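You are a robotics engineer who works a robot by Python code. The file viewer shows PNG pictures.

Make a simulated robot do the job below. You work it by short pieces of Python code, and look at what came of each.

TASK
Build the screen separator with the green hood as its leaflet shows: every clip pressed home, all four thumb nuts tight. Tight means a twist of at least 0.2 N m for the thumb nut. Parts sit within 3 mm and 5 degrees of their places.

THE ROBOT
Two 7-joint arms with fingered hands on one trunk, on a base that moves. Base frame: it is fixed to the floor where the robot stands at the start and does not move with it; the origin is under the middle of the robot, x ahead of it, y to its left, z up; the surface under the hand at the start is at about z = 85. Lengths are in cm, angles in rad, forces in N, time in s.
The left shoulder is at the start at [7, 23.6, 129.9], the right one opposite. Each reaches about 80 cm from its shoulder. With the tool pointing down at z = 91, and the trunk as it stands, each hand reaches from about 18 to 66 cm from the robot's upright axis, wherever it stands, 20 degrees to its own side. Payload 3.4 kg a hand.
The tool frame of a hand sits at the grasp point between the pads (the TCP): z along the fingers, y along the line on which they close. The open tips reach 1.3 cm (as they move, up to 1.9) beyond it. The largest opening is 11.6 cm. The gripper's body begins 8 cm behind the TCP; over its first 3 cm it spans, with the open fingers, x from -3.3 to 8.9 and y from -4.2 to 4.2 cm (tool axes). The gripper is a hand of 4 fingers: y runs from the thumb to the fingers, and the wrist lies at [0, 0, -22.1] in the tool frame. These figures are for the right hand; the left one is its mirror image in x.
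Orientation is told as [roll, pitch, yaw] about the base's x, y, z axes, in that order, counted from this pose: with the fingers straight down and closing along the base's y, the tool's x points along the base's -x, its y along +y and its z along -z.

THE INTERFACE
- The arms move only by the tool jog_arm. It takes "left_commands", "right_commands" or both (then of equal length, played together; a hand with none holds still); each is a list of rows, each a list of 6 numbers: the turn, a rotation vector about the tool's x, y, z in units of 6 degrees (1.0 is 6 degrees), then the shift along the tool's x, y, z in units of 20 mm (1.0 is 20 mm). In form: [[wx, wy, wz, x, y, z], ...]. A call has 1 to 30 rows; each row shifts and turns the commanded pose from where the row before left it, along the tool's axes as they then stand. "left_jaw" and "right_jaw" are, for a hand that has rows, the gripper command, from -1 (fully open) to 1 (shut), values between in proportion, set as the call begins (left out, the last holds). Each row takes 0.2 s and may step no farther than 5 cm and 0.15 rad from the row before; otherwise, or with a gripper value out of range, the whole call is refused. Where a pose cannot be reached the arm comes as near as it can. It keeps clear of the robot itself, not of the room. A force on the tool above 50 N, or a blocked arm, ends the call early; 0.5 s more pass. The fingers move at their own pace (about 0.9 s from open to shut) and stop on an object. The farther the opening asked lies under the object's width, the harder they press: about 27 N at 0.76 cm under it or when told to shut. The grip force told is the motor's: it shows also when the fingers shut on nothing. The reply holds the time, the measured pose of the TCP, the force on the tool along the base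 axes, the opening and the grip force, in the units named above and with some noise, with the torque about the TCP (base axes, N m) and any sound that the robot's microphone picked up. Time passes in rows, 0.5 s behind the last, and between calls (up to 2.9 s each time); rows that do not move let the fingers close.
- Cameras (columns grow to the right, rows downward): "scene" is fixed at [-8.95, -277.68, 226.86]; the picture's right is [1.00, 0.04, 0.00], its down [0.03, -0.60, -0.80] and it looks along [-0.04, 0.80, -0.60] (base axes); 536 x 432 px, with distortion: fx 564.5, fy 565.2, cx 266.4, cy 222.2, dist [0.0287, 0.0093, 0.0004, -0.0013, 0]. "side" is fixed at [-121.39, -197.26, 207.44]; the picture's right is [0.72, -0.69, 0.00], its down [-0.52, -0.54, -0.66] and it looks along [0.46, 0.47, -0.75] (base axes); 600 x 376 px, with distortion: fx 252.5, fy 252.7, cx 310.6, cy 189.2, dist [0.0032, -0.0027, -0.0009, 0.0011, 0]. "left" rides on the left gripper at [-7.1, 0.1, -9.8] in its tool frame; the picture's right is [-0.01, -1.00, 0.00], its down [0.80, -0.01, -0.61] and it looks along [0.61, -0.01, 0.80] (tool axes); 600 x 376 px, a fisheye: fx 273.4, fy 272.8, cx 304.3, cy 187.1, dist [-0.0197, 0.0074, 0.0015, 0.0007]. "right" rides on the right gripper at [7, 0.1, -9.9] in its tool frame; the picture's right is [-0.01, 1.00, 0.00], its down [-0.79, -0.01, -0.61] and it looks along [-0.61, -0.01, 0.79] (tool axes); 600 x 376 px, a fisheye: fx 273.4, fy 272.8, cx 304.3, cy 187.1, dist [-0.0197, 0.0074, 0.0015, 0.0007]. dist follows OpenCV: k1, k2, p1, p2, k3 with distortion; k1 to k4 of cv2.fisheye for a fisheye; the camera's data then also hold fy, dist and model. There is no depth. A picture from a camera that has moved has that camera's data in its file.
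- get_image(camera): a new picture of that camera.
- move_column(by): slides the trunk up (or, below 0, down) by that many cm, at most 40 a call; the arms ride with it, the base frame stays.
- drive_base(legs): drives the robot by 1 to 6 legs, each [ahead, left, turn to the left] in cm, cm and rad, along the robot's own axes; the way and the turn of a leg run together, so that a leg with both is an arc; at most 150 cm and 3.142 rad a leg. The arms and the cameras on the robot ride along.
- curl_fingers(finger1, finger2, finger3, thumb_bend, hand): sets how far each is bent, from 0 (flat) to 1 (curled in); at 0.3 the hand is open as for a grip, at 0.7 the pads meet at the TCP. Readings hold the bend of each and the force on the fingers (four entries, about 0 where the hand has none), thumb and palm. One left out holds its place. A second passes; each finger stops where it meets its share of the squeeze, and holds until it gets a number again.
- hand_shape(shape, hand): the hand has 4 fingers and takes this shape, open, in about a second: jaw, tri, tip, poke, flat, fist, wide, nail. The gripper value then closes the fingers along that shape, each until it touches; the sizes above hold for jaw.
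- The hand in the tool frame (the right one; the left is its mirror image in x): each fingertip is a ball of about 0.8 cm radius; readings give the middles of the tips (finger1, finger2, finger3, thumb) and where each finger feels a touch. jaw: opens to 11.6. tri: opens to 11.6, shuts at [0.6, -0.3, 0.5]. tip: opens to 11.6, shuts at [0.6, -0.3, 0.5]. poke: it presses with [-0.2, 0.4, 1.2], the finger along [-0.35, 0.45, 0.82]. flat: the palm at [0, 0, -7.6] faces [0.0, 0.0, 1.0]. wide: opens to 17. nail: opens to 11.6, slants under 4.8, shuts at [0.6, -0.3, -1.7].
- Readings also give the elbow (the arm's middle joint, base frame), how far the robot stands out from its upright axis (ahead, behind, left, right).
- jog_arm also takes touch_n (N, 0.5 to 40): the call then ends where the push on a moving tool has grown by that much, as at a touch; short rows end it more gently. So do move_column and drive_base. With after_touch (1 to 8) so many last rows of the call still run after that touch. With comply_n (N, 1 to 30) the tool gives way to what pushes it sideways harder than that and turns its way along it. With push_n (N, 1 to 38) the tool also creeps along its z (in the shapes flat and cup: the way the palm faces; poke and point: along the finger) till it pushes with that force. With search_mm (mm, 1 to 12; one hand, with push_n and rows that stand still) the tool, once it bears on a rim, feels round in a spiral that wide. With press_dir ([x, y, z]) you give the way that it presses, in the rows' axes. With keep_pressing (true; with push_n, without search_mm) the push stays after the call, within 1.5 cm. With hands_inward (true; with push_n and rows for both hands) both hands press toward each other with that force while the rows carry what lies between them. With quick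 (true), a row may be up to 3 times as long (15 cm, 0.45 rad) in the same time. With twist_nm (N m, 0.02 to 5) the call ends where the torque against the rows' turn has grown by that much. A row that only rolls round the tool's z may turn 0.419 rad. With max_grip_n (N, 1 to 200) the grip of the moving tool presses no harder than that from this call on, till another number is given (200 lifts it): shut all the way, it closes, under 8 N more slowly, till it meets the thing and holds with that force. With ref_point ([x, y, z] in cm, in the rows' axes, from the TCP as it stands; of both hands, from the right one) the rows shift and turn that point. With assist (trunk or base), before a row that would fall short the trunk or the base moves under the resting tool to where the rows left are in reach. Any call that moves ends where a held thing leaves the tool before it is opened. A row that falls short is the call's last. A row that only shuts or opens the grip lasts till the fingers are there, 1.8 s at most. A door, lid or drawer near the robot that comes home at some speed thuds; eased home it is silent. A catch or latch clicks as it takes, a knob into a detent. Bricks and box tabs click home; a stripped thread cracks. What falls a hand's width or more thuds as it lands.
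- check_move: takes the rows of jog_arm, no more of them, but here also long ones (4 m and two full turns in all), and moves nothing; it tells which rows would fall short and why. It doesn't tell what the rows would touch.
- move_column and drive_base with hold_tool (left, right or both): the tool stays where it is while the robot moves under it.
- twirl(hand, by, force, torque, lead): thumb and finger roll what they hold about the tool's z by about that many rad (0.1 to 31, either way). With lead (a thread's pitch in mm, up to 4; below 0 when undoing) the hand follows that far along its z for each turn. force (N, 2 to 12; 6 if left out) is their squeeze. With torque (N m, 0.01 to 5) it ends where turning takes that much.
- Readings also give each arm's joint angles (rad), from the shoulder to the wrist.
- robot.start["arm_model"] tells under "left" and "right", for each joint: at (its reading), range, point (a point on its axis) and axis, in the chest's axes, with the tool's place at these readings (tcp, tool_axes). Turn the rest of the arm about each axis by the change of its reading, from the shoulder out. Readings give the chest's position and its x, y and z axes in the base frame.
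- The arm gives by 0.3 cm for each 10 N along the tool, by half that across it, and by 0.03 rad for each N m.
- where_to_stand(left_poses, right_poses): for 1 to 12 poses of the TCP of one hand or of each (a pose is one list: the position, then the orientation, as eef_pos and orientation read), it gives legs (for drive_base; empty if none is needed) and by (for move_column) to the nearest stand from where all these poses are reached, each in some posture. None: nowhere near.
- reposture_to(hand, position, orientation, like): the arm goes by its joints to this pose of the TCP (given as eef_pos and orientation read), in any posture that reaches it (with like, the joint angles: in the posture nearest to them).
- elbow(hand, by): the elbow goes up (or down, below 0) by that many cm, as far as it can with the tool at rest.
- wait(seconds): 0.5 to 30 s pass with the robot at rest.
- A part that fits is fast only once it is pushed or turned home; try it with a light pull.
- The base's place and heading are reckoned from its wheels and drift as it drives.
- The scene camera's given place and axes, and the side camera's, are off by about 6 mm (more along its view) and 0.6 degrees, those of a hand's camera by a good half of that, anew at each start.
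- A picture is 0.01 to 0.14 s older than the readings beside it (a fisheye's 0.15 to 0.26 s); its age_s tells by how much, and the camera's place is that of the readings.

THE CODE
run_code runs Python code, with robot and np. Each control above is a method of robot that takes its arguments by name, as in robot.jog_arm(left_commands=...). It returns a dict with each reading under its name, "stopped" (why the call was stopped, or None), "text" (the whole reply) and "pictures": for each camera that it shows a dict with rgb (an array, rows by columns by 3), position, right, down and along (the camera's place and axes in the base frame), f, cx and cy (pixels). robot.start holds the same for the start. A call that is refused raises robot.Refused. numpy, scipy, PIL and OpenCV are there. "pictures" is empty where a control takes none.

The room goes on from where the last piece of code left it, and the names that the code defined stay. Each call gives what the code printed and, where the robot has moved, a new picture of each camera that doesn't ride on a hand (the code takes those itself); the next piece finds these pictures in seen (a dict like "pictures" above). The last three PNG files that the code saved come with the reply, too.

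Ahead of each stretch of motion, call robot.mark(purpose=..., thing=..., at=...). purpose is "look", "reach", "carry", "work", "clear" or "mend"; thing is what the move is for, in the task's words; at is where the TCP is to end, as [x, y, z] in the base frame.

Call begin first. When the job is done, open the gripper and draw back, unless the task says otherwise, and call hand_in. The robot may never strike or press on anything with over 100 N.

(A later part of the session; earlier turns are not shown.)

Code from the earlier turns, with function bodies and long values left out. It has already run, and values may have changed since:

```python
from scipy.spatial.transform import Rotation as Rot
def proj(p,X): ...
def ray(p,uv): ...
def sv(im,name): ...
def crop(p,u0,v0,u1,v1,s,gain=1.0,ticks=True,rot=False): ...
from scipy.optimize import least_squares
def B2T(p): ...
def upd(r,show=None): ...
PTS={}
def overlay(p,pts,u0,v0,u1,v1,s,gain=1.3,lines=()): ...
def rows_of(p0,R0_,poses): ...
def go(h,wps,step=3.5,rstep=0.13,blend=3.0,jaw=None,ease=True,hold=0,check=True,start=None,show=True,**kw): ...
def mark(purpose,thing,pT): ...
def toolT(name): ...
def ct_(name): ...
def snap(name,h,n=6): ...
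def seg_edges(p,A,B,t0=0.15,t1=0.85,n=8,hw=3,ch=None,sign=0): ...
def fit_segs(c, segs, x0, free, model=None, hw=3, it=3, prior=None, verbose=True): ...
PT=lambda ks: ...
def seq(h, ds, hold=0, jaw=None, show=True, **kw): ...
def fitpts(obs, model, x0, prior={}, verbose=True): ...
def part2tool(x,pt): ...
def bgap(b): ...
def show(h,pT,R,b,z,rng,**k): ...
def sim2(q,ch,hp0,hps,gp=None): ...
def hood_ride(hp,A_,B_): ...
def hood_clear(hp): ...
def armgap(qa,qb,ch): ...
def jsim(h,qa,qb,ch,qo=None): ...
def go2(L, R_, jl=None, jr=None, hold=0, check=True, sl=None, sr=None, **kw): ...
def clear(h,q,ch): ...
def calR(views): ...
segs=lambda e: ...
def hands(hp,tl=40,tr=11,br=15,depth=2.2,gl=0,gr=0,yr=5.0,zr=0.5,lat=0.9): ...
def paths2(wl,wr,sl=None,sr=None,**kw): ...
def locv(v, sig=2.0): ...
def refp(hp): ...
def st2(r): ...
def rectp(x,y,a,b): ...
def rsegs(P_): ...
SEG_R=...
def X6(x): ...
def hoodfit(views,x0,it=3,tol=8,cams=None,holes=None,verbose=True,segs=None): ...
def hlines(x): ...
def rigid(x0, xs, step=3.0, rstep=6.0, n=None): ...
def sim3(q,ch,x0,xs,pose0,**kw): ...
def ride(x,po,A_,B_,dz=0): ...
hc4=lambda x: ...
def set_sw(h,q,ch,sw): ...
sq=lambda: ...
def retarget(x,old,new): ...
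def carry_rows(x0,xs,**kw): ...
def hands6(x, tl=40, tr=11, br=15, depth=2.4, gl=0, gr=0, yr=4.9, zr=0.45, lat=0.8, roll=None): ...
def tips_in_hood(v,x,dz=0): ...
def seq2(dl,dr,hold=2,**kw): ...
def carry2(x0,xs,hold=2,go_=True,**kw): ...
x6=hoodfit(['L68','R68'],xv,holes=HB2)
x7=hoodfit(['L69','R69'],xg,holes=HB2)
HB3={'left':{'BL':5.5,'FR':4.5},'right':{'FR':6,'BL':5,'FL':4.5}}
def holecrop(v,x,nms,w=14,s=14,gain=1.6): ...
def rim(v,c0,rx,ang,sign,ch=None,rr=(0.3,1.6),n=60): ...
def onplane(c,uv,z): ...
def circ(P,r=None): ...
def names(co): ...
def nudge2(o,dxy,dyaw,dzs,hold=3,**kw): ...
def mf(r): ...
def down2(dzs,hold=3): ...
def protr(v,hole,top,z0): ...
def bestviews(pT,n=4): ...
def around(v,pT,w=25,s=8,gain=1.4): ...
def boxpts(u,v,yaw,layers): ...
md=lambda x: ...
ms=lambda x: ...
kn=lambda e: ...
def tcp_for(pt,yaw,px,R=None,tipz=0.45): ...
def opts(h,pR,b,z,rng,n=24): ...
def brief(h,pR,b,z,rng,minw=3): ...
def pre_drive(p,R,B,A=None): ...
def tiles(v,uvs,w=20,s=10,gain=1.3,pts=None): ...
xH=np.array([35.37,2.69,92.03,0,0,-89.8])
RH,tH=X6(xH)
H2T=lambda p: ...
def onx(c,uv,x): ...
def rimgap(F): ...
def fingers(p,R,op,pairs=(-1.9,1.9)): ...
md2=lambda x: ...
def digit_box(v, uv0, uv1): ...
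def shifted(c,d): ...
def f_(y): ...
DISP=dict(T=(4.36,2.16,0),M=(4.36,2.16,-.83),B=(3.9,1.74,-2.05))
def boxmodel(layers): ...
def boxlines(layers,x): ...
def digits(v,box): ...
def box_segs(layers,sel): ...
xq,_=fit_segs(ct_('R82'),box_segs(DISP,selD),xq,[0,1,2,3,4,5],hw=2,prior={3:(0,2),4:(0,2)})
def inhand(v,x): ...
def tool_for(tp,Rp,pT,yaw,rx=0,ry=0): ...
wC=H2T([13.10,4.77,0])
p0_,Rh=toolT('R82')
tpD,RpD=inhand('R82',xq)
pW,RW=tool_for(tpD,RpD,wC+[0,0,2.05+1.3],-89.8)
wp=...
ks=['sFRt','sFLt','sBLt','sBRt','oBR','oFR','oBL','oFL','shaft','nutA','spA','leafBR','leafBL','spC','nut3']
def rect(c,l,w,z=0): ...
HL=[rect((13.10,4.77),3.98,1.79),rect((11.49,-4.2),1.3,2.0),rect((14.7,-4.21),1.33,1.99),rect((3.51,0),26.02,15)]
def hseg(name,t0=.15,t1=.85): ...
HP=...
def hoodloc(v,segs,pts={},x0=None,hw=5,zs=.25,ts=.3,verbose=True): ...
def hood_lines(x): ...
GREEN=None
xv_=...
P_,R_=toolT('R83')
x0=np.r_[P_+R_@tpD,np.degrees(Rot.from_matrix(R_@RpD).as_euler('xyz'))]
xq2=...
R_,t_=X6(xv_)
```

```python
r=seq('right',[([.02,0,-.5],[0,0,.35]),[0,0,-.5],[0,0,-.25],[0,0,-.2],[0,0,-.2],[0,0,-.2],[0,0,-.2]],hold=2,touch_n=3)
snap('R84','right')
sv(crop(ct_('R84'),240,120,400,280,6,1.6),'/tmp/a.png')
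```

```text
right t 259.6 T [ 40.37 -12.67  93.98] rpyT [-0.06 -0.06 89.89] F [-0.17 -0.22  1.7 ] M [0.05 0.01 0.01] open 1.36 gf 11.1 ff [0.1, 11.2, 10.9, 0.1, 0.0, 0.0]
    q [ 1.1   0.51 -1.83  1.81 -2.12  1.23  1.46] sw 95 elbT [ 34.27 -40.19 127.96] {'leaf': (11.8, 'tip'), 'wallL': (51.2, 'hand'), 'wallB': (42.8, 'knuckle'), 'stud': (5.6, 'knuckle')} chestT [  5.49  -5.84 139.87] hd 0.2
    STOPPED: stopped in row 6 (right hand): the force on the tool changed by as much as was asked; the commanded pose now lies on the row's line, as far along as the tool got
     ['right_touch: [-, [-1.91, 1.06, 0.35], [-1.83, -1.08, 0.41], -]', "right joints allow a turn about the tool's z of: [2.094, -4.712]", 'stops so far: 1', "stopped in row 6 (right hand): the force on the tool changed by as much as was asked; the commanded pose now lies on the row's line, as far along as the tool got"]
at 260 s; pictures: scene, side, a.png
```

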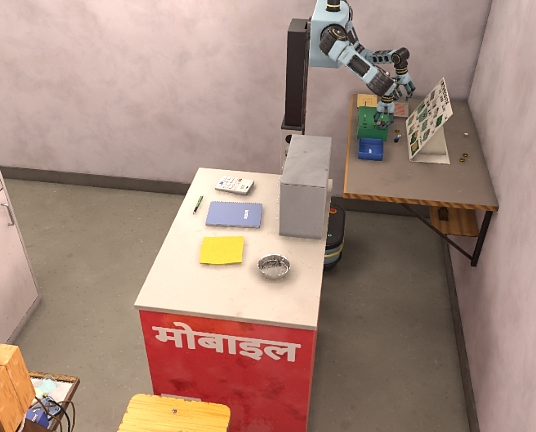

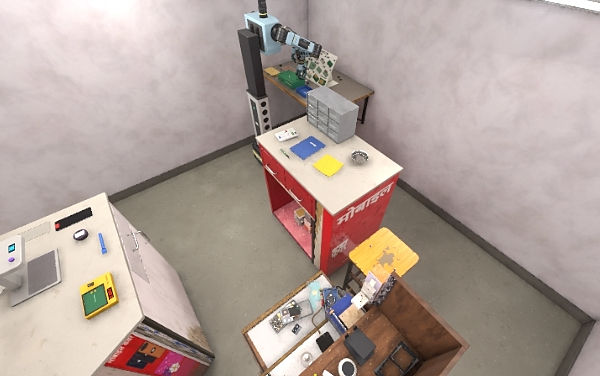

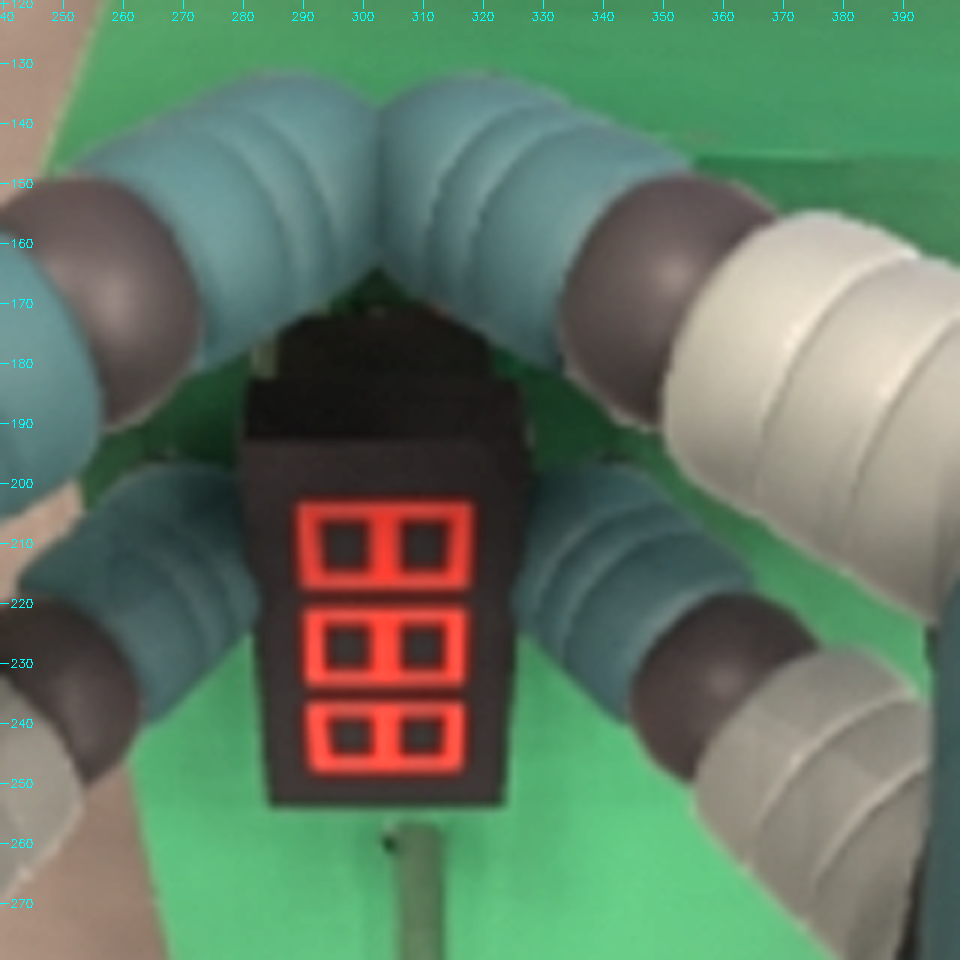

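```python
xv_=hoodloc('R84',[('front',.8,.95),('back',.05,.6),('left',.5,.68),'blueF','blueL','blueR',('right',.1,.45)],{},x0=xv_,hw=4)
P_,R_=toolT('R84'); x0=np.r_[P_+R_@tpD,np.degrees(Rot.from_matrix(R_@RpD).as_euler('xyz'))]
xq2,_=fit_segs(ct_('R84'),box_segs(DISP,[('Ta','Td',.1,.9),('Ta','Tb',.03,.3),('Td','Tc',.03,.3),('Tb','Tc',.1,.9),('Mb','Tb',.2,.8),('Mc','Tc',.2,.8)]),x0,[0,1,2,3,4,5],hw=2,prior={3:(x0[3],1),4:(x0[4],1)})
print('expected',x0.round(2)); R_,t_=X6(xv_); print('window',R_@[13.10,4.77,0]+t_, 'body bottom',part2tool(xq2,[0,0,-2.05]))
sv(np.hstack([crop(ct_('R84'),270,150,340,210,11,3.2),overlay(ct_('R84'),{},270,150,340,210,11,3.2,lines=hood_lines(xv_)+boxlines(DISP,xq2))]),'/tmp/a.png')
sv(overlay(ct_('R84'),{},220,100,540,345,4,1.3,lines=hood_lines(xv_)),'/tmp/b.png')
```

```text
R84 hood [35.62, 2.65, 91.99, 0.04, -0.12, -89.75] d [0.25, -0.04, -0.04, 0.04, -0.12, 0.05] seg [-0.1, -0.0, 0.0, 0.1, 0.2, -0.1, 0.2] pts []
fit [40.359, -10.231, 93.957, 0.508, 0.632, -90.314] res [-0.07, -0.38, 0.37, -0.02, -0.22, 0.27] sd [0.08, 0.11, 0.12, 0.12, 0.19, 0.31]
expected [ 40.37 -10.36  94.09  -0.02   0.02 -89.9 ]
window [ 40.45 -10.43  92.02] body bottom [ 40.38 -10.21  91.91]
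at 260 s; pictures: a.png, b.png
```

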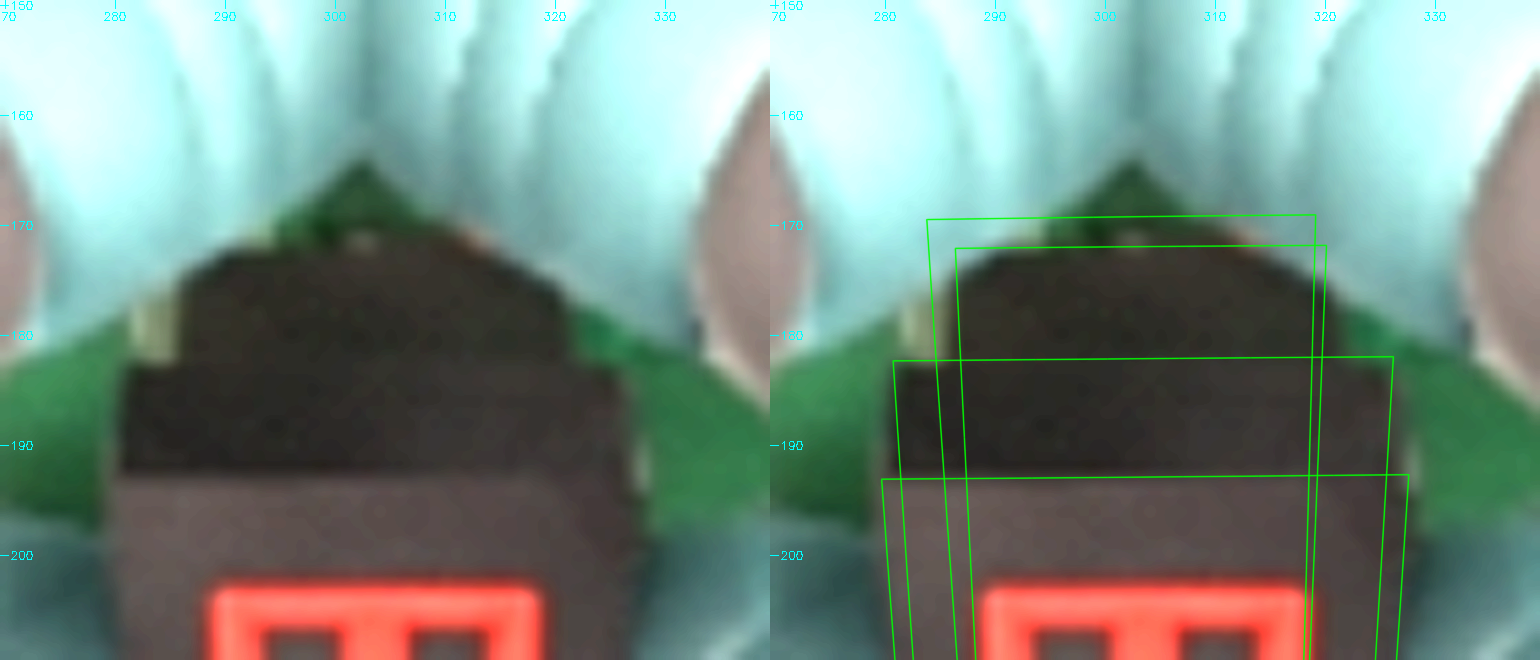

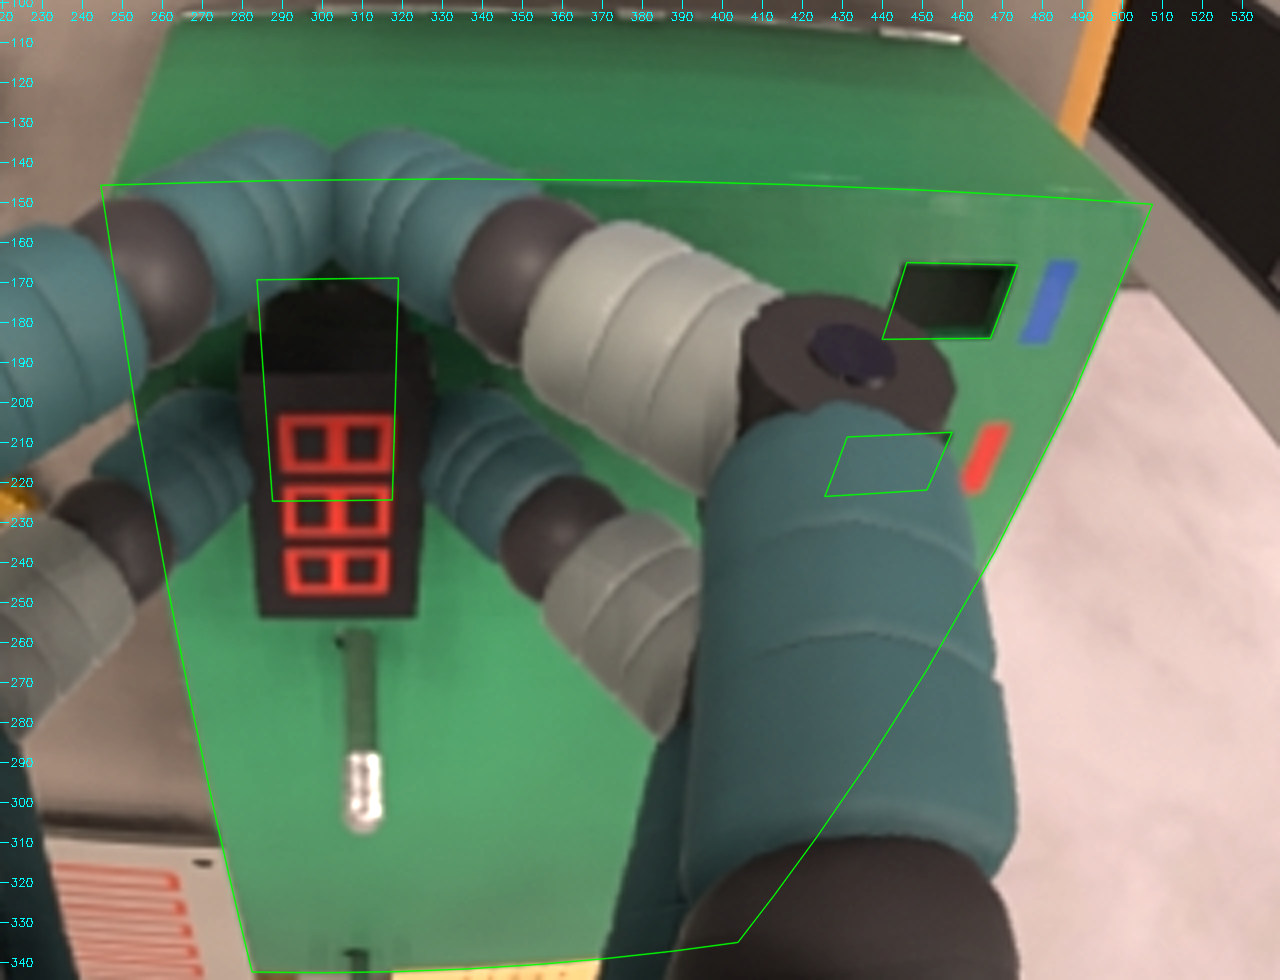

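```python
print(SEG_R)
def feat_in_hood(v,x,name,hw=3):
    c=ct_(v); R,t=X6(x); out={}
    for s in 'FBLR':
        A,B,t0,t1=hseg(name+s); E,m=seg_edges(c,R@A+t,R@B+t,t0,t1,hw=hw)
        n=R[:,2]; P=[]
        for e in E:
            d=ray(c,e); P.append(R.T@(c['position']+d*((t-c['position'])@n)/(d@n)-t))
        P=np.array(P); out[s]=round(float(np.median(P[:,1 if s in 'FB' else 0])),2)
    return out
x78=hoodloc('R78',[('back',.05,.95),('right',.05,.3),('right',.8,.95),('front',.3,.6),('front',.8,.95),('left',.75,.95)],dict(oBR=(232.8,81.5),oFR=(240,197),oBL=(92.7,91.2)),hw=3)
for nm in ('win','red','blue'): print(nm,feat_in_hood('R78',x78,nm))
for v_,xx in (('R68',x6),('R69',x7)):
    xx=hoodfit([v_],xx,holes=HB3,verbose=False)
    for nm in ('win','red','blue'): print(v_,nm,feat_in_hood(v_,xx,nm))
sv(np.hstack([overlay(ct_('R78'),{},270,50,370,110,8,1.6,lines=hood_lines(x78)),crop(ct_('R79'),120,90,180,150,8,1.4)]),'/tmp/a.png')
```

```text
[((15.09, 5.664999999999999, 0), (15.09, 3.8749999999999996, 0), 0.2, 0.8), ((15.09, 3.8749999999999996, 0), (11.11, 3.8749999999999996, 0), 0.2, 0.8), ((11.11, 3.8749999999999996, 0), (11.11, 5.664999999999999, 0), 0.2, 0.8), ((11.11, 5.664999999999999, 0), (15.09, 5.664999999999999, 0), 0.2, 0.8), ((12.14, -3.2, 0), (12.14, -5.2, 0), 0.2, 0.8), ((12.14, -5.2, 0), (10.84, -5.2, 0), 0.2, 0.8), ((10.84, -5.2, 0), (10.84, -3.2, 0), 0.2, 0.8), ((10.84, -3.2, 0), (12.14, -3.2, 0), 0.2, 0.8), ((15.364999999999998, -3.215, 0), (15.364999999999998, -5.205, 0), 0.2, 0.8), ((15.364999999999998, -5.205, 0), (14.035, -5.205, 0), 0.2, 0.8), ((14.035, -5.205, 0), (14.035, -3.215, 0), 0.2, 0.8), ((14.035, -3.215, 0), (15.364999999999998, -3.215, 0), 0.2, 0.8), ((16.52, 7, 0), (16.52, 3.9, 0), 0.05, 0.95), ((16.52, -3, 0), (16.52, -7, 0), 0.05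, 0.95), ((-8, 7.5, 0), (4, 7.5, 0), 0.05, 0.95), ((4, 7.5, 0), (16, 7.5, 0), 0.05, 0.95), ((3, -7.5, 0), (16, -7.5, 0), 0.05, 0.95)]
R78 hood [35.39, 2.68, 92.07, -0.22, -0.01, -89.86] d [0.02, -0.01, 0.04, -0.22, -0.01, -0.06] seg [0.1, -0.1, -0.1, -0.0, 0.2, 0.1] pts [-0.3, 0.8, -0.2, -0.1, 0.3, -0.2]
win {'F': 3.88, 'B': 5.69, 'L': 11.13, 'R': 15.13}
red {'F': -5.24, 'B': -3.21, 'L': 10.83, 'R': 12.15}
blue {'F': -5.24, 'B': -3.21, 'L': 14.06, 'R': 15.38}
R68 win {'F': 3.86, 'B': 5.73, 'L': 11.11, 'R': 15.14}
R68 red {'F': -5.23, 'B': -3.19, 'L': 10.85, 'R': 12.15}
R68 blue {'F': -5.23, 'B': -3.2, 'L': 14.02, 'R': 15.35}
R69 win {'F': 3.96, 'B': 5.74, 'L': 11.08, 'R': 15.13}
R69 red {'F': -5.23, 'B': -3.18, 'L': 10.86, 'R': 12.16}
R69 blue {'F': -5.23, 'B': -3.19, 'L': 14.02, 'R': 15.36}
at 260 s; pictures: a.png
```

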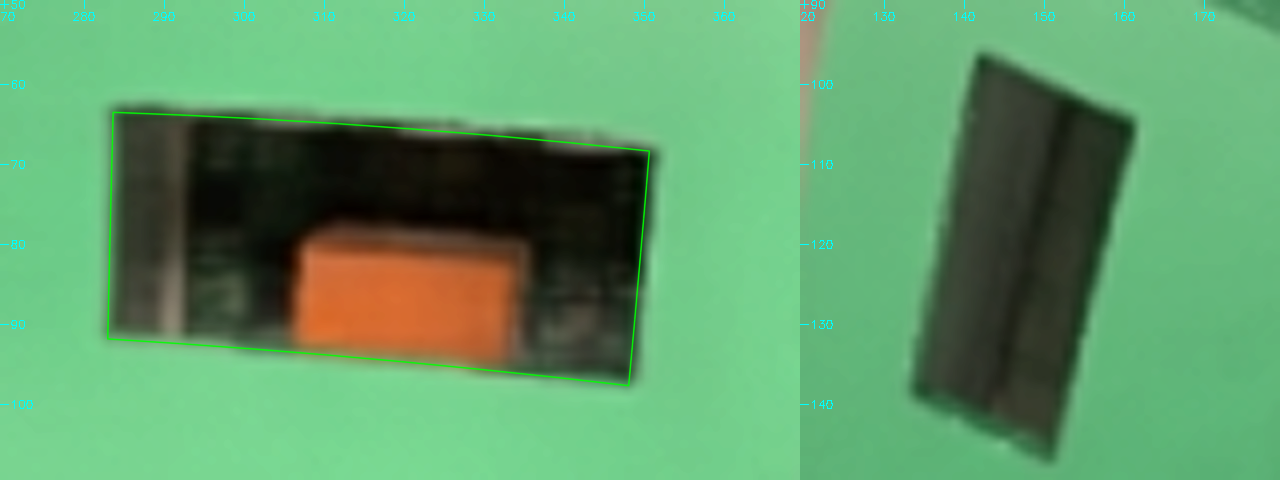

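```python
WIN=dict(win=((13.125,4.80),4.03,1.86),red=((11.5,-4.21),1.31,2.04),blue=((14.695,-4.21),1.32,2.04))
def hseg(name,t0=.15,t1=.85):
    E=dict(front=((-9.5,-7.5,0),(16.52,-7.5,0)),back=((-9.5,7.5,0),(16.52,7.5,0)),left=((-9.5,-7.5,0),(-9.5,7.5,0)),right=((16.52,-7.5,0),(16.52,7.5,0)))
    for k,(c,l,w) in WIN.items():
        x0,x1,y0,y1=c[0]-l/2,c[0]+l/2,c[1]-w/2,c[1]+w/2
        E[k+'F']=((x0,y0,0),(x1,y0,0)); E[k+'B']=((x0,y1,0),(x1,y1,0)); E[k+'L']=((x0,y0,0),(x0,y1,0)); E[k+'R']=((x1,y0,0),(x1,y1,0))
    return (*map(np.array,E[name]),t0,t1)
for k_,(c_,l_,w_) in WIN.items():
    for nm,(sx,sy) in dict(BL=(-1,1),BR=(1,1),FR=(1,-1),FL=(-1,-1)).items(): HP[k_+nm]=np.array([c_[0]+sx*l_/2,c_[1]+sy*w_/2,0])
HL=[rect(*w_) for w_ in WIN.values()]+[rect((3.51,0),26.02,15)]
r=seq('right',[([.14,-.17,.08],[0,0,.3]),[0,0,0],[0,0,-.15],[0,0,-.15],[0,0,-.2],[0,0,-.2],[0,0,-.15]],hold=2,touch_n=3)
snap('R85','right')
sv(crop(ct_('R85'),260,140,350,270,8,2.2),'/tmp/a.png')
```

```text
right t 261.4 T [ 40.44 -12.83  93.91] rpyT [-0.06 -0.11 90.46] F [-0.53  1.04  2.2 ] M [-0.    0.03  0.01] open 1.35 gf 12.1 ff [0.1, 11.3, 11.0, 0.0, 0.1, 0.0]
    q [ 1.1   0.52 -1.83  1.81 -2.12  1.22  1.44] sw 95 elbT [ 34.36 -40.38 128.16] {'leaf': (11.5, 'tip'), 'wallL': (51.4, 'hand'), 'wallB': (42.6, 'knuckle'), 'stud': (5.8, 'knuckle')} chestT [  5.49  -5.83 139.87] hd 0.2
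    STOPPED: stopped in row 6 (right hand): the force on the tool changed by as much as was asked; the commanded pose now lies on the row's line, as far along as the tool got
     ['right_touch: [-, [-1.86, 1.16, 0.41], [-1.86, -1.17, 0.34], -]', "right joints allow a turn about the tool's z of: [2.094, -4.712]", 'stops so far: 1', "stopped in row 6 (right hand): the force on the tool changed by as much as was asked; the commanded pose now lies on the row's line, as far along as the tool got"]
at 261 s; pictures: scene, side, a.png
```

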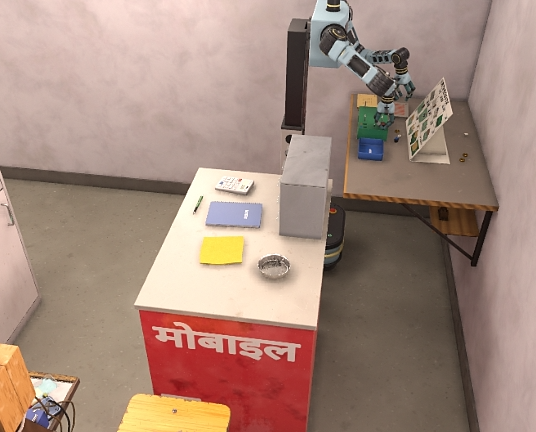

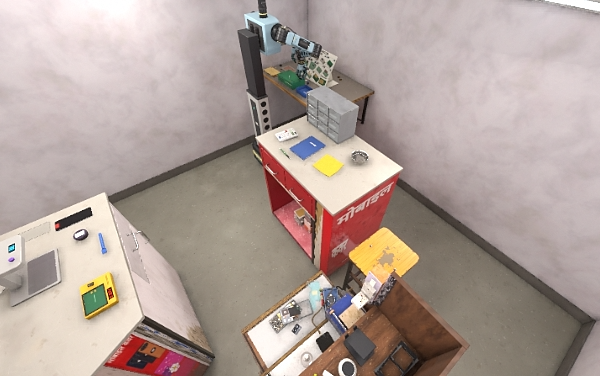

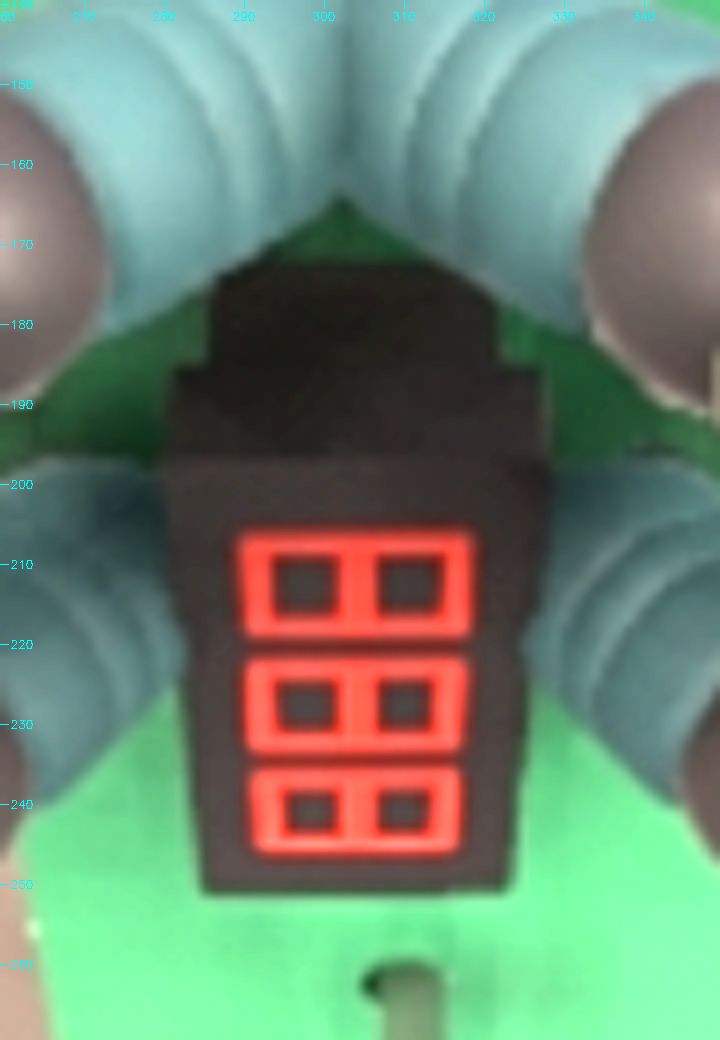

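```python
xv_=hoodloc('R85',[('front',.8,.95),('back',.05,.6),('left',.5,.68),'blueF','blueL','blueR',('right',.1,.45)],{},x0=xv_,hw=4)
o85=[('Tb',(279.8,196.6)),('Tc',(328.6,196.3)),('Td',(323.3,251)),('Ta',(284.7,251.2)),('Mb',(281,185.6)),('Mc',(327,185.6))]
P_,R_=toolT('R85'); x0=np.r_[P_+R_@tpD,np.degrees(Rot.from_matrix(R_@RpD).as_euler('xyz'))]
xq3=fitpts([(ct_('R85'),k_,uv) for k_,uv in o85],boxmodel(DISP),x0,prior={3:(0,1),2:(x0[2]-.08,.08)})
R_,t_=X6(xv_); M_=boxmodel(DISP)(xq3)
print({k_:(R_.T@(M_[k_]-t_)).round(2).tolist() for k_ in ('Ba','Bb','Bc','Bd')}); print(WIN['win'])
sv(overlay(ct_('R85'),{},260,140,350,270,8,2.2,lines=hood_lines(xv_)+boxlines(DISP,xq3)),'/tmp/a.png')
```

```text
R85 hood [35.5, 2.59, 92.1, -0.0, -0.02, -89.71] d [0.13, -0.1, 0.07, -0.0, -0.02, 0.09] seg [0.0, -0.0, -0.0, 0.0, 0.4, 0.0, -0.2] pts []
x [40.376, -10.321, 93.84, 0.224, -5.447, -89.941] 
sd [0.01, 0.054, 0.054, 0.611, 0.48, 0.269] 
res [0.2, 0.5, -0.2, 0.7, -0.2, 0.2, 0.2, 0.2, -0.0, -1.0, 0.1, -1.1, 0.1, -0.4]
{'Ba': [11.19, 5.7, -0.49], 'Bb': [15.08, 5.68, -0.12], 'Bc': [15.07, 3.94, -0.13], 'Bd': [11.19, 3.96, -0.49]}
((13.125, 4.8), 4.03, 1.86)
at 261 s; pictures: a.png
```

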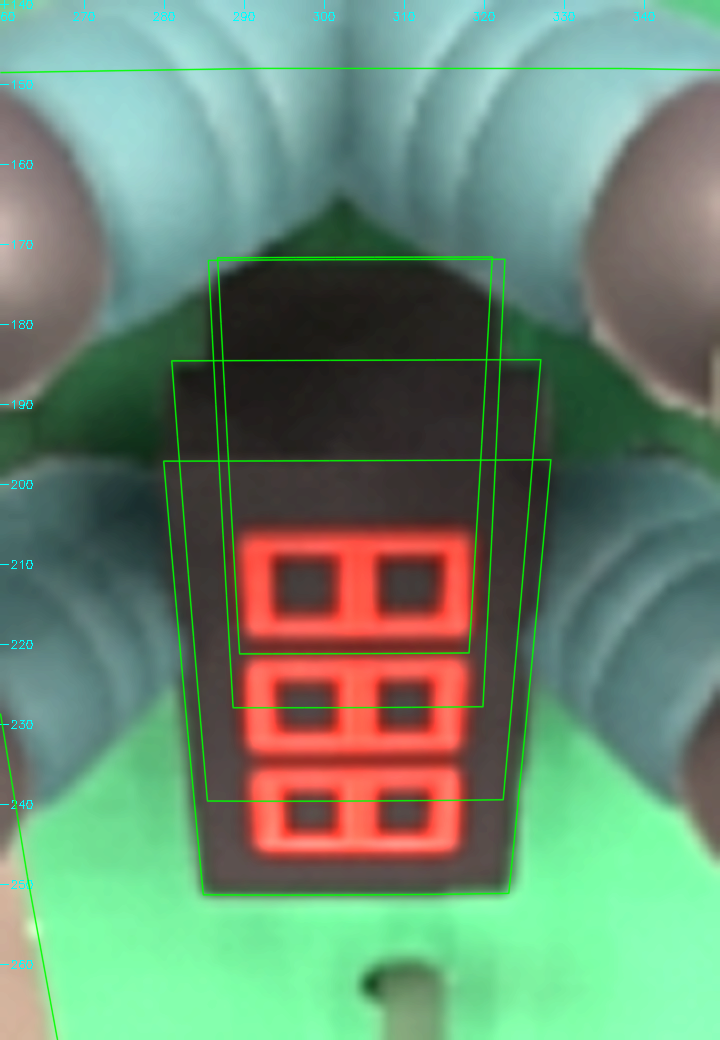

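```python
def about(h,view,centre,steps,hold=2,**kw):
    # steps: list of (shift, turn in deg about table axes), turning about a point given in the view's frame
    P,R=toolT(view); c=np.array(centre,float); ps=[]; p,Rr=P.copy(),R.copy()
    for d,t in steps:
        dR=Rot.from_rotvec(np.radians(t)).as_matrix(); p=c+dR@(p-c)+d; c=c+np.array(d,float); Rr=dR@Rr; ps.append((p,Rr))
    return upd(robot.jog_arm(**{h+'_commands':rows_of(P,R,ps)+[[0]*6]*hold},**kw),h)
B0=part2tool(xq3,[0,0,-2.05]); Z3=[0,0,0]
r=about('right','R85',B0,[([0,.06,.06],[2.5,0,0]),([0,.02,0],[2.5,0,0]),([0,0,-.12],Z3),([0,0,-.15],Z3),([0,0,-.15],Z3),([0,0,-.1],Z3)],touch_n=4)
snap('R86','right')
sv(crop(ct_('R86'),260,140,350,280,8,2.2),'/tmp/a.png')
```

```text
right t 263.2 T [ 40.52 -12.97  93.51] rpyT [-0.11 -5.16 90.58] F [-0.5   2.46  2.4 ] M [0.05 0.01 0.  ] open 1.31 gf 12.4 ff [0.1, 12.3, 11.9, 0.0, 0.1, 0.1]
    q [ 1.08  0.58 -1.82  1.83 -2.13  1.12  1.4 ] sw 95 elbT [ 33.68 -42.04 127.65] {'leaf': (11.3, 'tip'), 'wallL': (52.2, 'hand'), 'wallB': (42.5, 'knuckle'), 'stud': (5.8, 'tip')} chestT [  5.49  -5.71 140.01] hd 0.2
    STOPPED: stopped in row 6 (right hand): the force on the tool changed by as much as was asked; the commanded pose now lies on the row's line, as far along as the tool got
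     ['right_touch: [-, [-1.95, 1.24, 0.39], [-1.95, -1.03, 0.39], -]', "right joints allow a turn about the tool's z of: [2.269, -4.712]", 'stops so far: 1', "stopped in row 6 (right hand): the force on the tool changed by as much as was asked; the commanded pose now lies on the row's line, as far along as the tool got"]
at 263 s; pictures: scene, side, a.png
```

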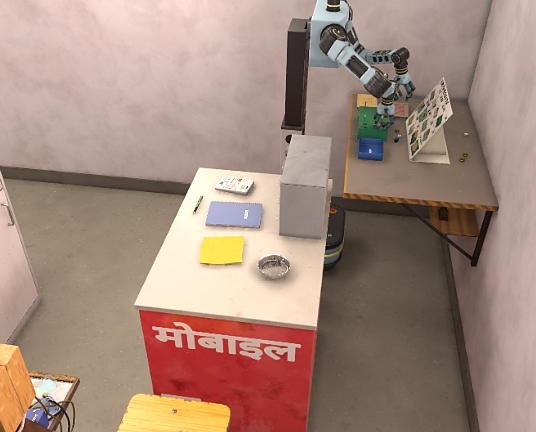

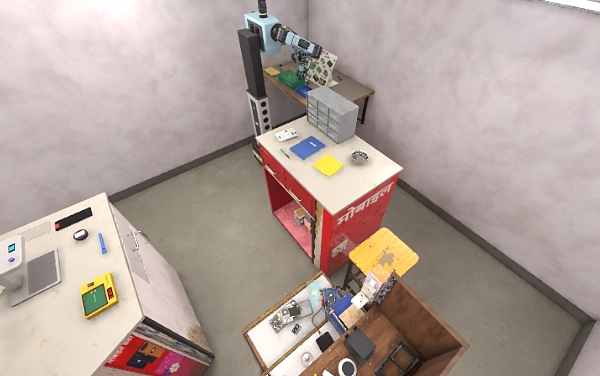

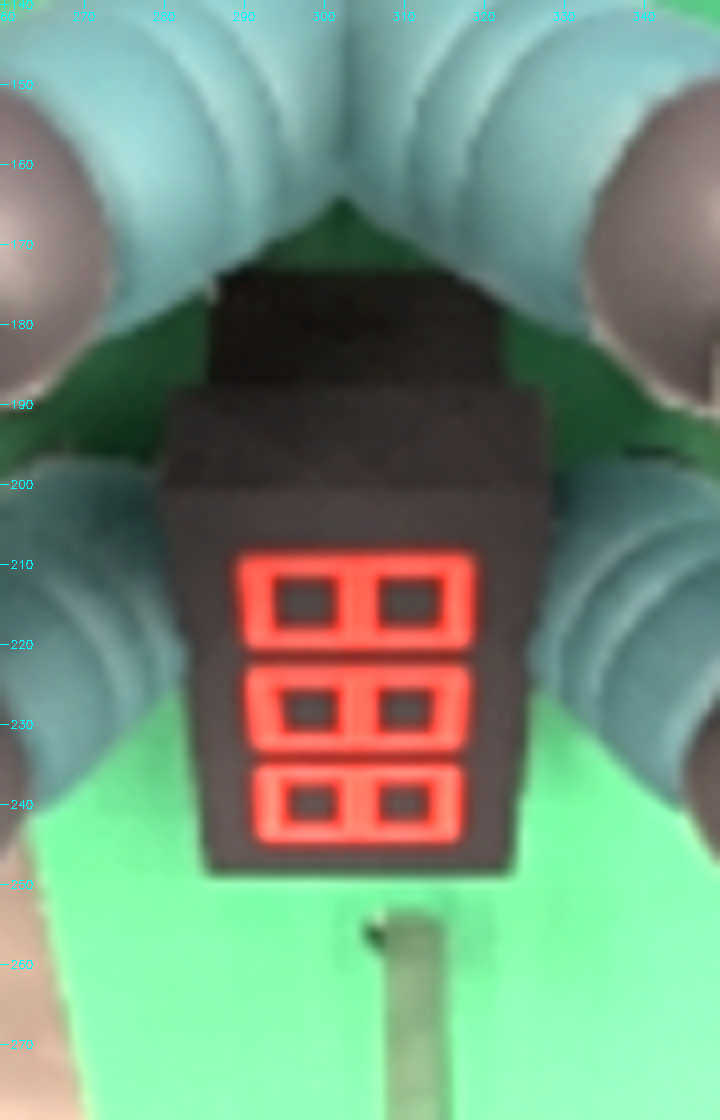

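```python
xv_=hoodloc('R86',[('front',.8,.95),('back',.05,.6),('left',.5,.68),'blueF','blueL','blueR',('right',.1,.45)],{},x0=xv_,hw=4)
o86=[('Tb',(279.6,200.6)),('Tc',(329,200.2)),('Td',(323.8,248.8)),('Ta',(285.3,249.1)),('Mb',(280.8,188)),('Mc',(327.6,187.6))]
P_,R_=toolT('R86'); x0=np.r_[P_+R_@tpD,0,-6,-89.8]
xq4=fitpts([(ct_('R86'),k_,uv) for k_,uv in o86],boxmodel(DISP),x0,prior={3:(0,1),2:(x0[2]-.08,.1)})
R_,t_=X6(xv_); M_=boxmodel(DISP)(xq4)
print({k_:(R_.T@(M_[k_]-t_)).round(2).tolist() for k_ in ('Ba','Bb','Bc','Bd')}); print(WIN['win'], inhand('R86',xq4)[0])
sv(overlay(ct_('R86'),{},260,140,350,270,8,2.2,lines=hood_lines(xv_)+boxlines(DISP,xq4)),'/tmp/a.png')
snap('L86','left'); sv(crop(ct_('L86'),0,0,600,376,2,1.3),'/tmp/b.png')
```

```text
R86 hood [35.47, 2.47, 91.99, 0.06, -0.05, -89.48] d [0.1, -0.22, -0.04, 0.06, -0.05, 0.32] seg [-0.0, -0.0, 0.0, 0.0, -0.1, 0.2, -0.1] pts []
x [40.382, -10.447, 93.711, 0.126, -5.353, -89.492] 
sd [0.01, 0.06, 0.051, 0.567, 0.426, 0.281] 
res [0.2, 0.5, -0.2, 0.6, -0.3, 0.1, 0.3, 0.1, -0.0, -0.8, -0.0, -0.7, 0.1, -0.1]
{'Ba': [11.21, 5.67, -0.52], 'Bb': [15.09, 5.67, -0.16], 'Bc': [15.09, 3.93, -0.16], 'Bd': [11.21, 3.93, -0.52]}
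((13.125, 4.8), 4.03, 1.86) [-2.57  0.06  0.04]
at 263 s; pictures: a.png, b.png
```

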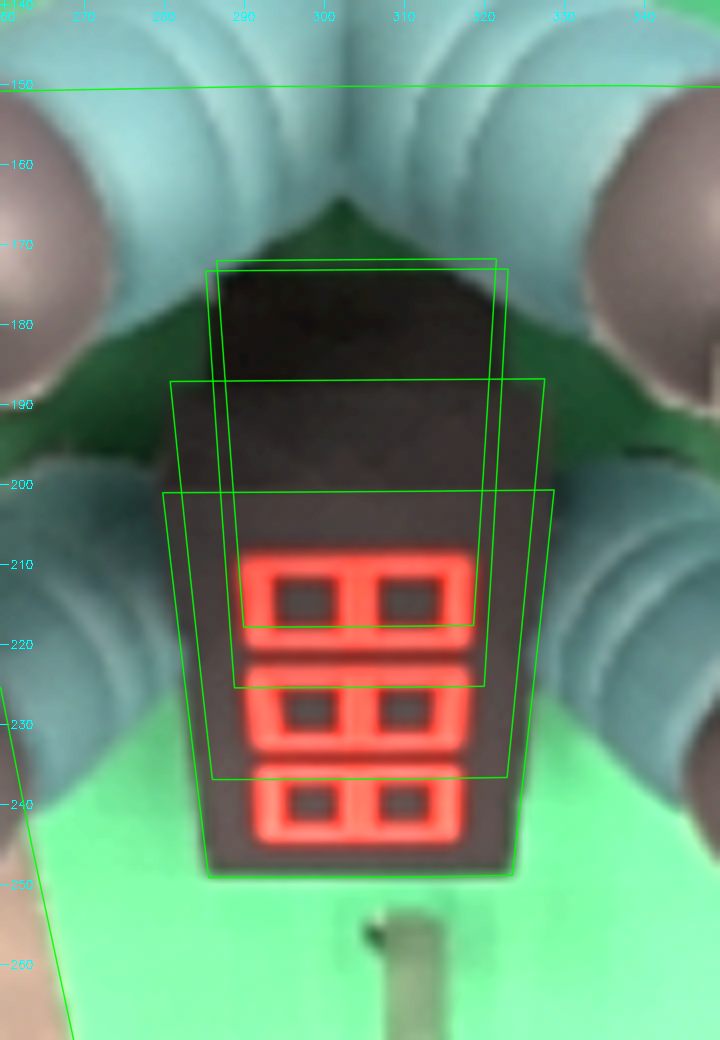

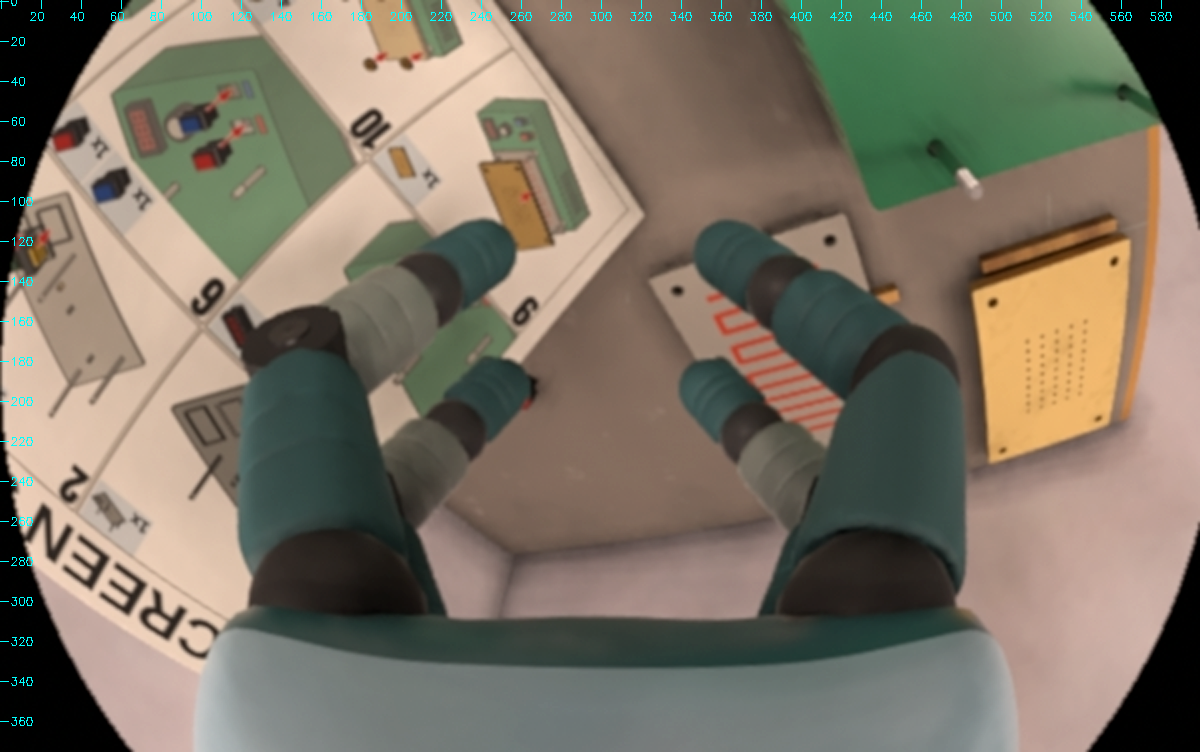

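```python
r=seq('right',[[0,.05,.15],[-.03,.12,.02],[0,.08,0]],hold=3)
snap('R87','right')
xv_=hoodloc('R87',[('front',.8,.95),('back',.05,.6),('left',.5,.68),'blueF','blueL','blueR',('right',.1,.45)],{},x0=xv_,hw=4)
sv(np.hstack([crop(ct_('R87'),260,140,350,270,8,2.6),overlay(ct_('R87'),{},260,140,350,270,8,2.6,lines=hood_lines(xv_))]),'/tmp/a.png')
```

```text
right t 264.5 T [ 40.51 -12.71  93.7 ] rpyT [-0.11 -5.04 90.52] F [-0.33 -1.45  0.7 ] M [ 0.04  0.02 -0.02] open 1.32 gf 11.5 ff [0.0, 10.8, 11.1, 0.1, 0.0, 0.0]
    q [ 1.08  0.58 -1.82  1.83 -2.13  1.13  1.41] sw 95 elbT [ 33.4  -41.98 127.76] {'leaf': (11.4, 'tip'), 'wallL': (52.2, 'hand'), 'wallB': (42.5, 'knuckle'), 'stud': (5.8, 'tip')} chestT [  5.53  -5.91 140.  ] hd 0.2
     ['left_mean force: [-0.17, 0.1, -0.04]', 'right_mean force: [0.5, -1.52, 0.96]', 'right_touch: [-, [-1.98, 1.22, 0.37], [-1.85, -0.94, 0.29], -]', "right joints allow a turn about the tool's z of: [2.269, -4.712]", 'stops so far: 1']
R87 hood [35.49, 2.72, 92.01, 0.05, -0.12, -89.53] d [0.12, 0.03, -0.02, 0.05, -0.12, 0.27] seg [-0.0, -0.0, 0.1, 0.0, -0.2, 0.2, -0.0] pts []
at 265 s; pictures: scene, side, a.png
```

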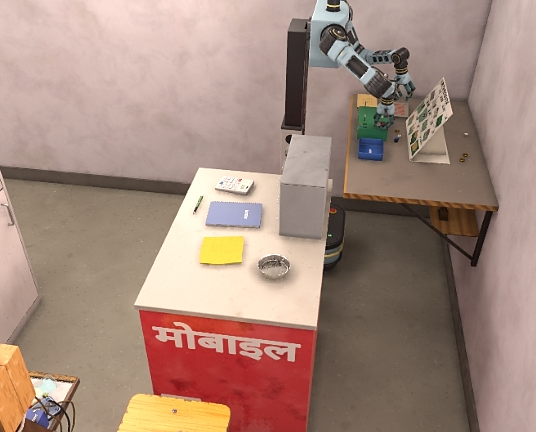

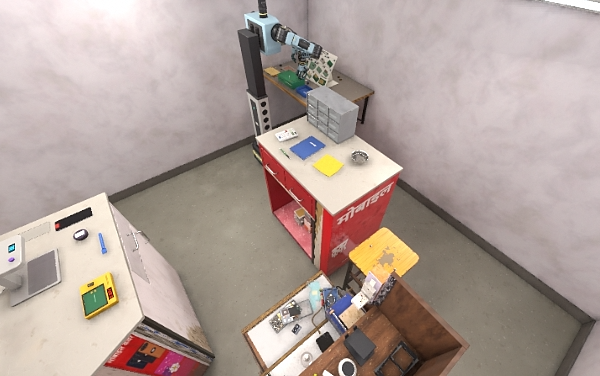

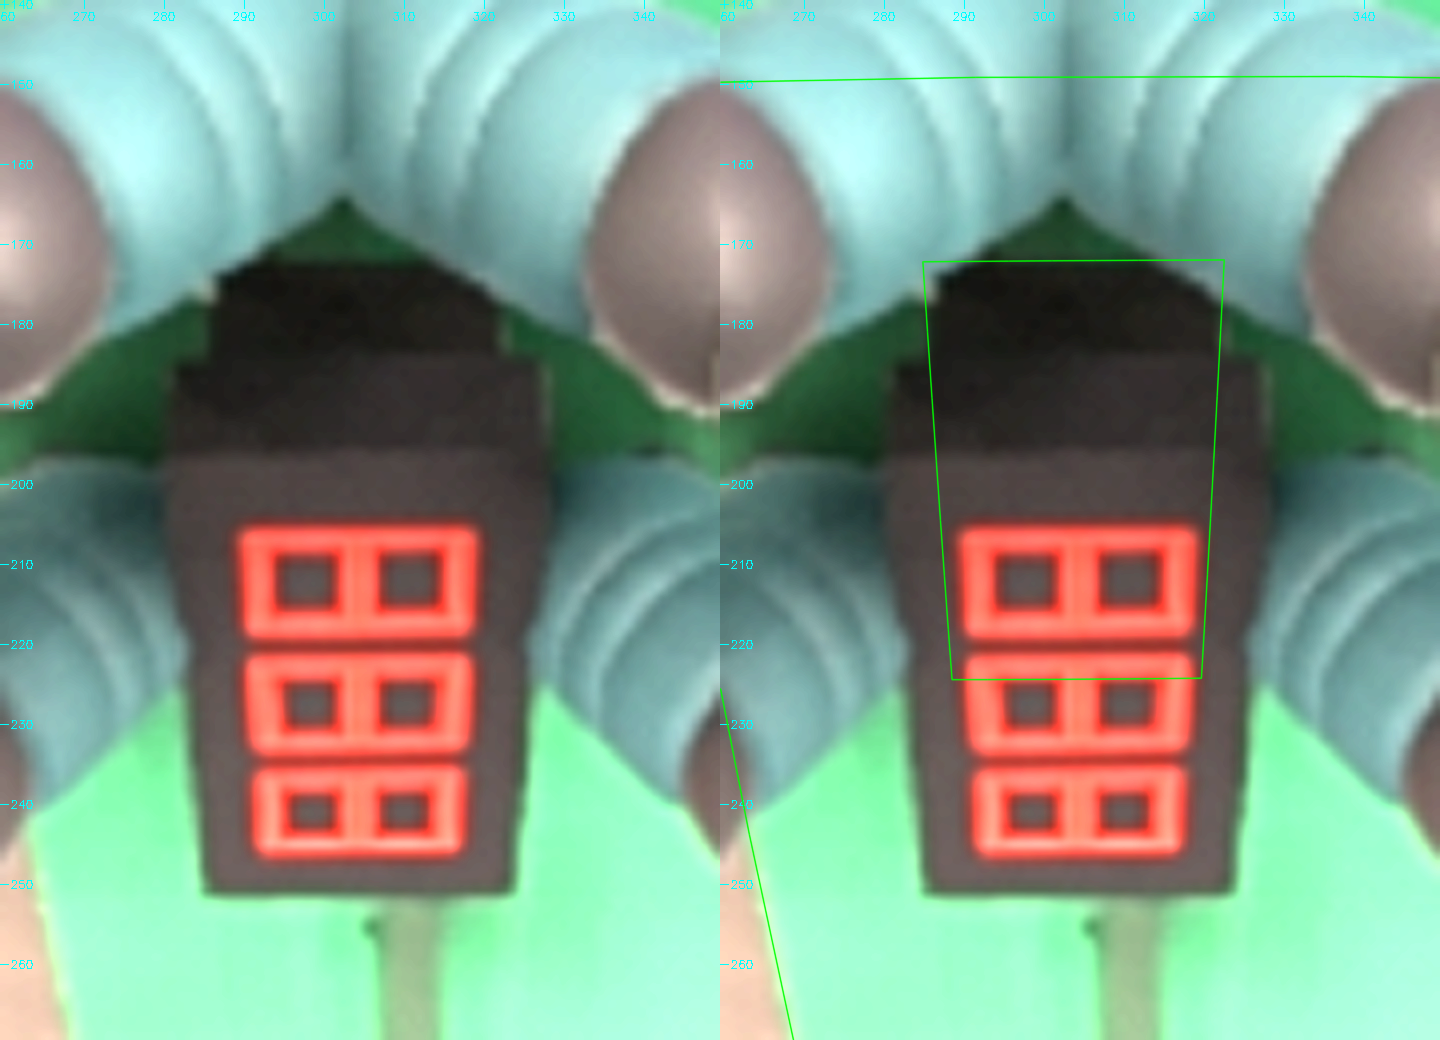

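```python
mark('work','display',[40.2,-12.7,92.9])
r=seq('right',[[0,-.07,-.1],[0,0,-.15],[0,0,-.15],[0,0,-.15],[0,0,-.15],[0,0,-.15]],hold=2,touch_n=6)
snap('R88','right')
sv(crop(ct_('R88'),260,140,350,280,8,2.4),'/tmp/a.png')
```

```text
right t 266.2 T [ 40.33 -13.03  93.3 ] rpyT [-0.23 -5.27 90.58] F [-0.03 -2.22  1.9 ] M [ 0.07 -0.01  0.02] open 1.23 gf 9.9 ff [0.0, 9.9, 9.8, 0.0, 0.1, 0.0]
    q [ 1.07  0.58 -1.82  1.83 -2.13  1.12  1.4 ] sw 95 elbT [ 33.11 -41.7  127.43] {'leaf': (11.2, 'tip'), 'wallL': (52.4, 'hand'), 'wallB': (42.6, 'knuckle'), 'stud': (6.0, 'tip')} chestT [  5.49  -5.92 139.99] hd 0.2
    STOPPED: stopped in row 6 (right hand): the force on the tool changed by as much as was asked; the commanded pose now lies on the row's line, as far along as the tool got
     ['right_touch: [-, [-1.86, 1.07, 0.42], [-1.85, -1.05, 0.33], -]', "right joints allow a turn about the tool's z of: [2.269, -4.712]", 'stops so far: 1', "stopped in row 6 (right hand): the force on the tool changed by as much as was asked; the commanded pose now lies on the row's line, as far along as the tool got"]
at 266 s; pictures: scene, side, a.png
```

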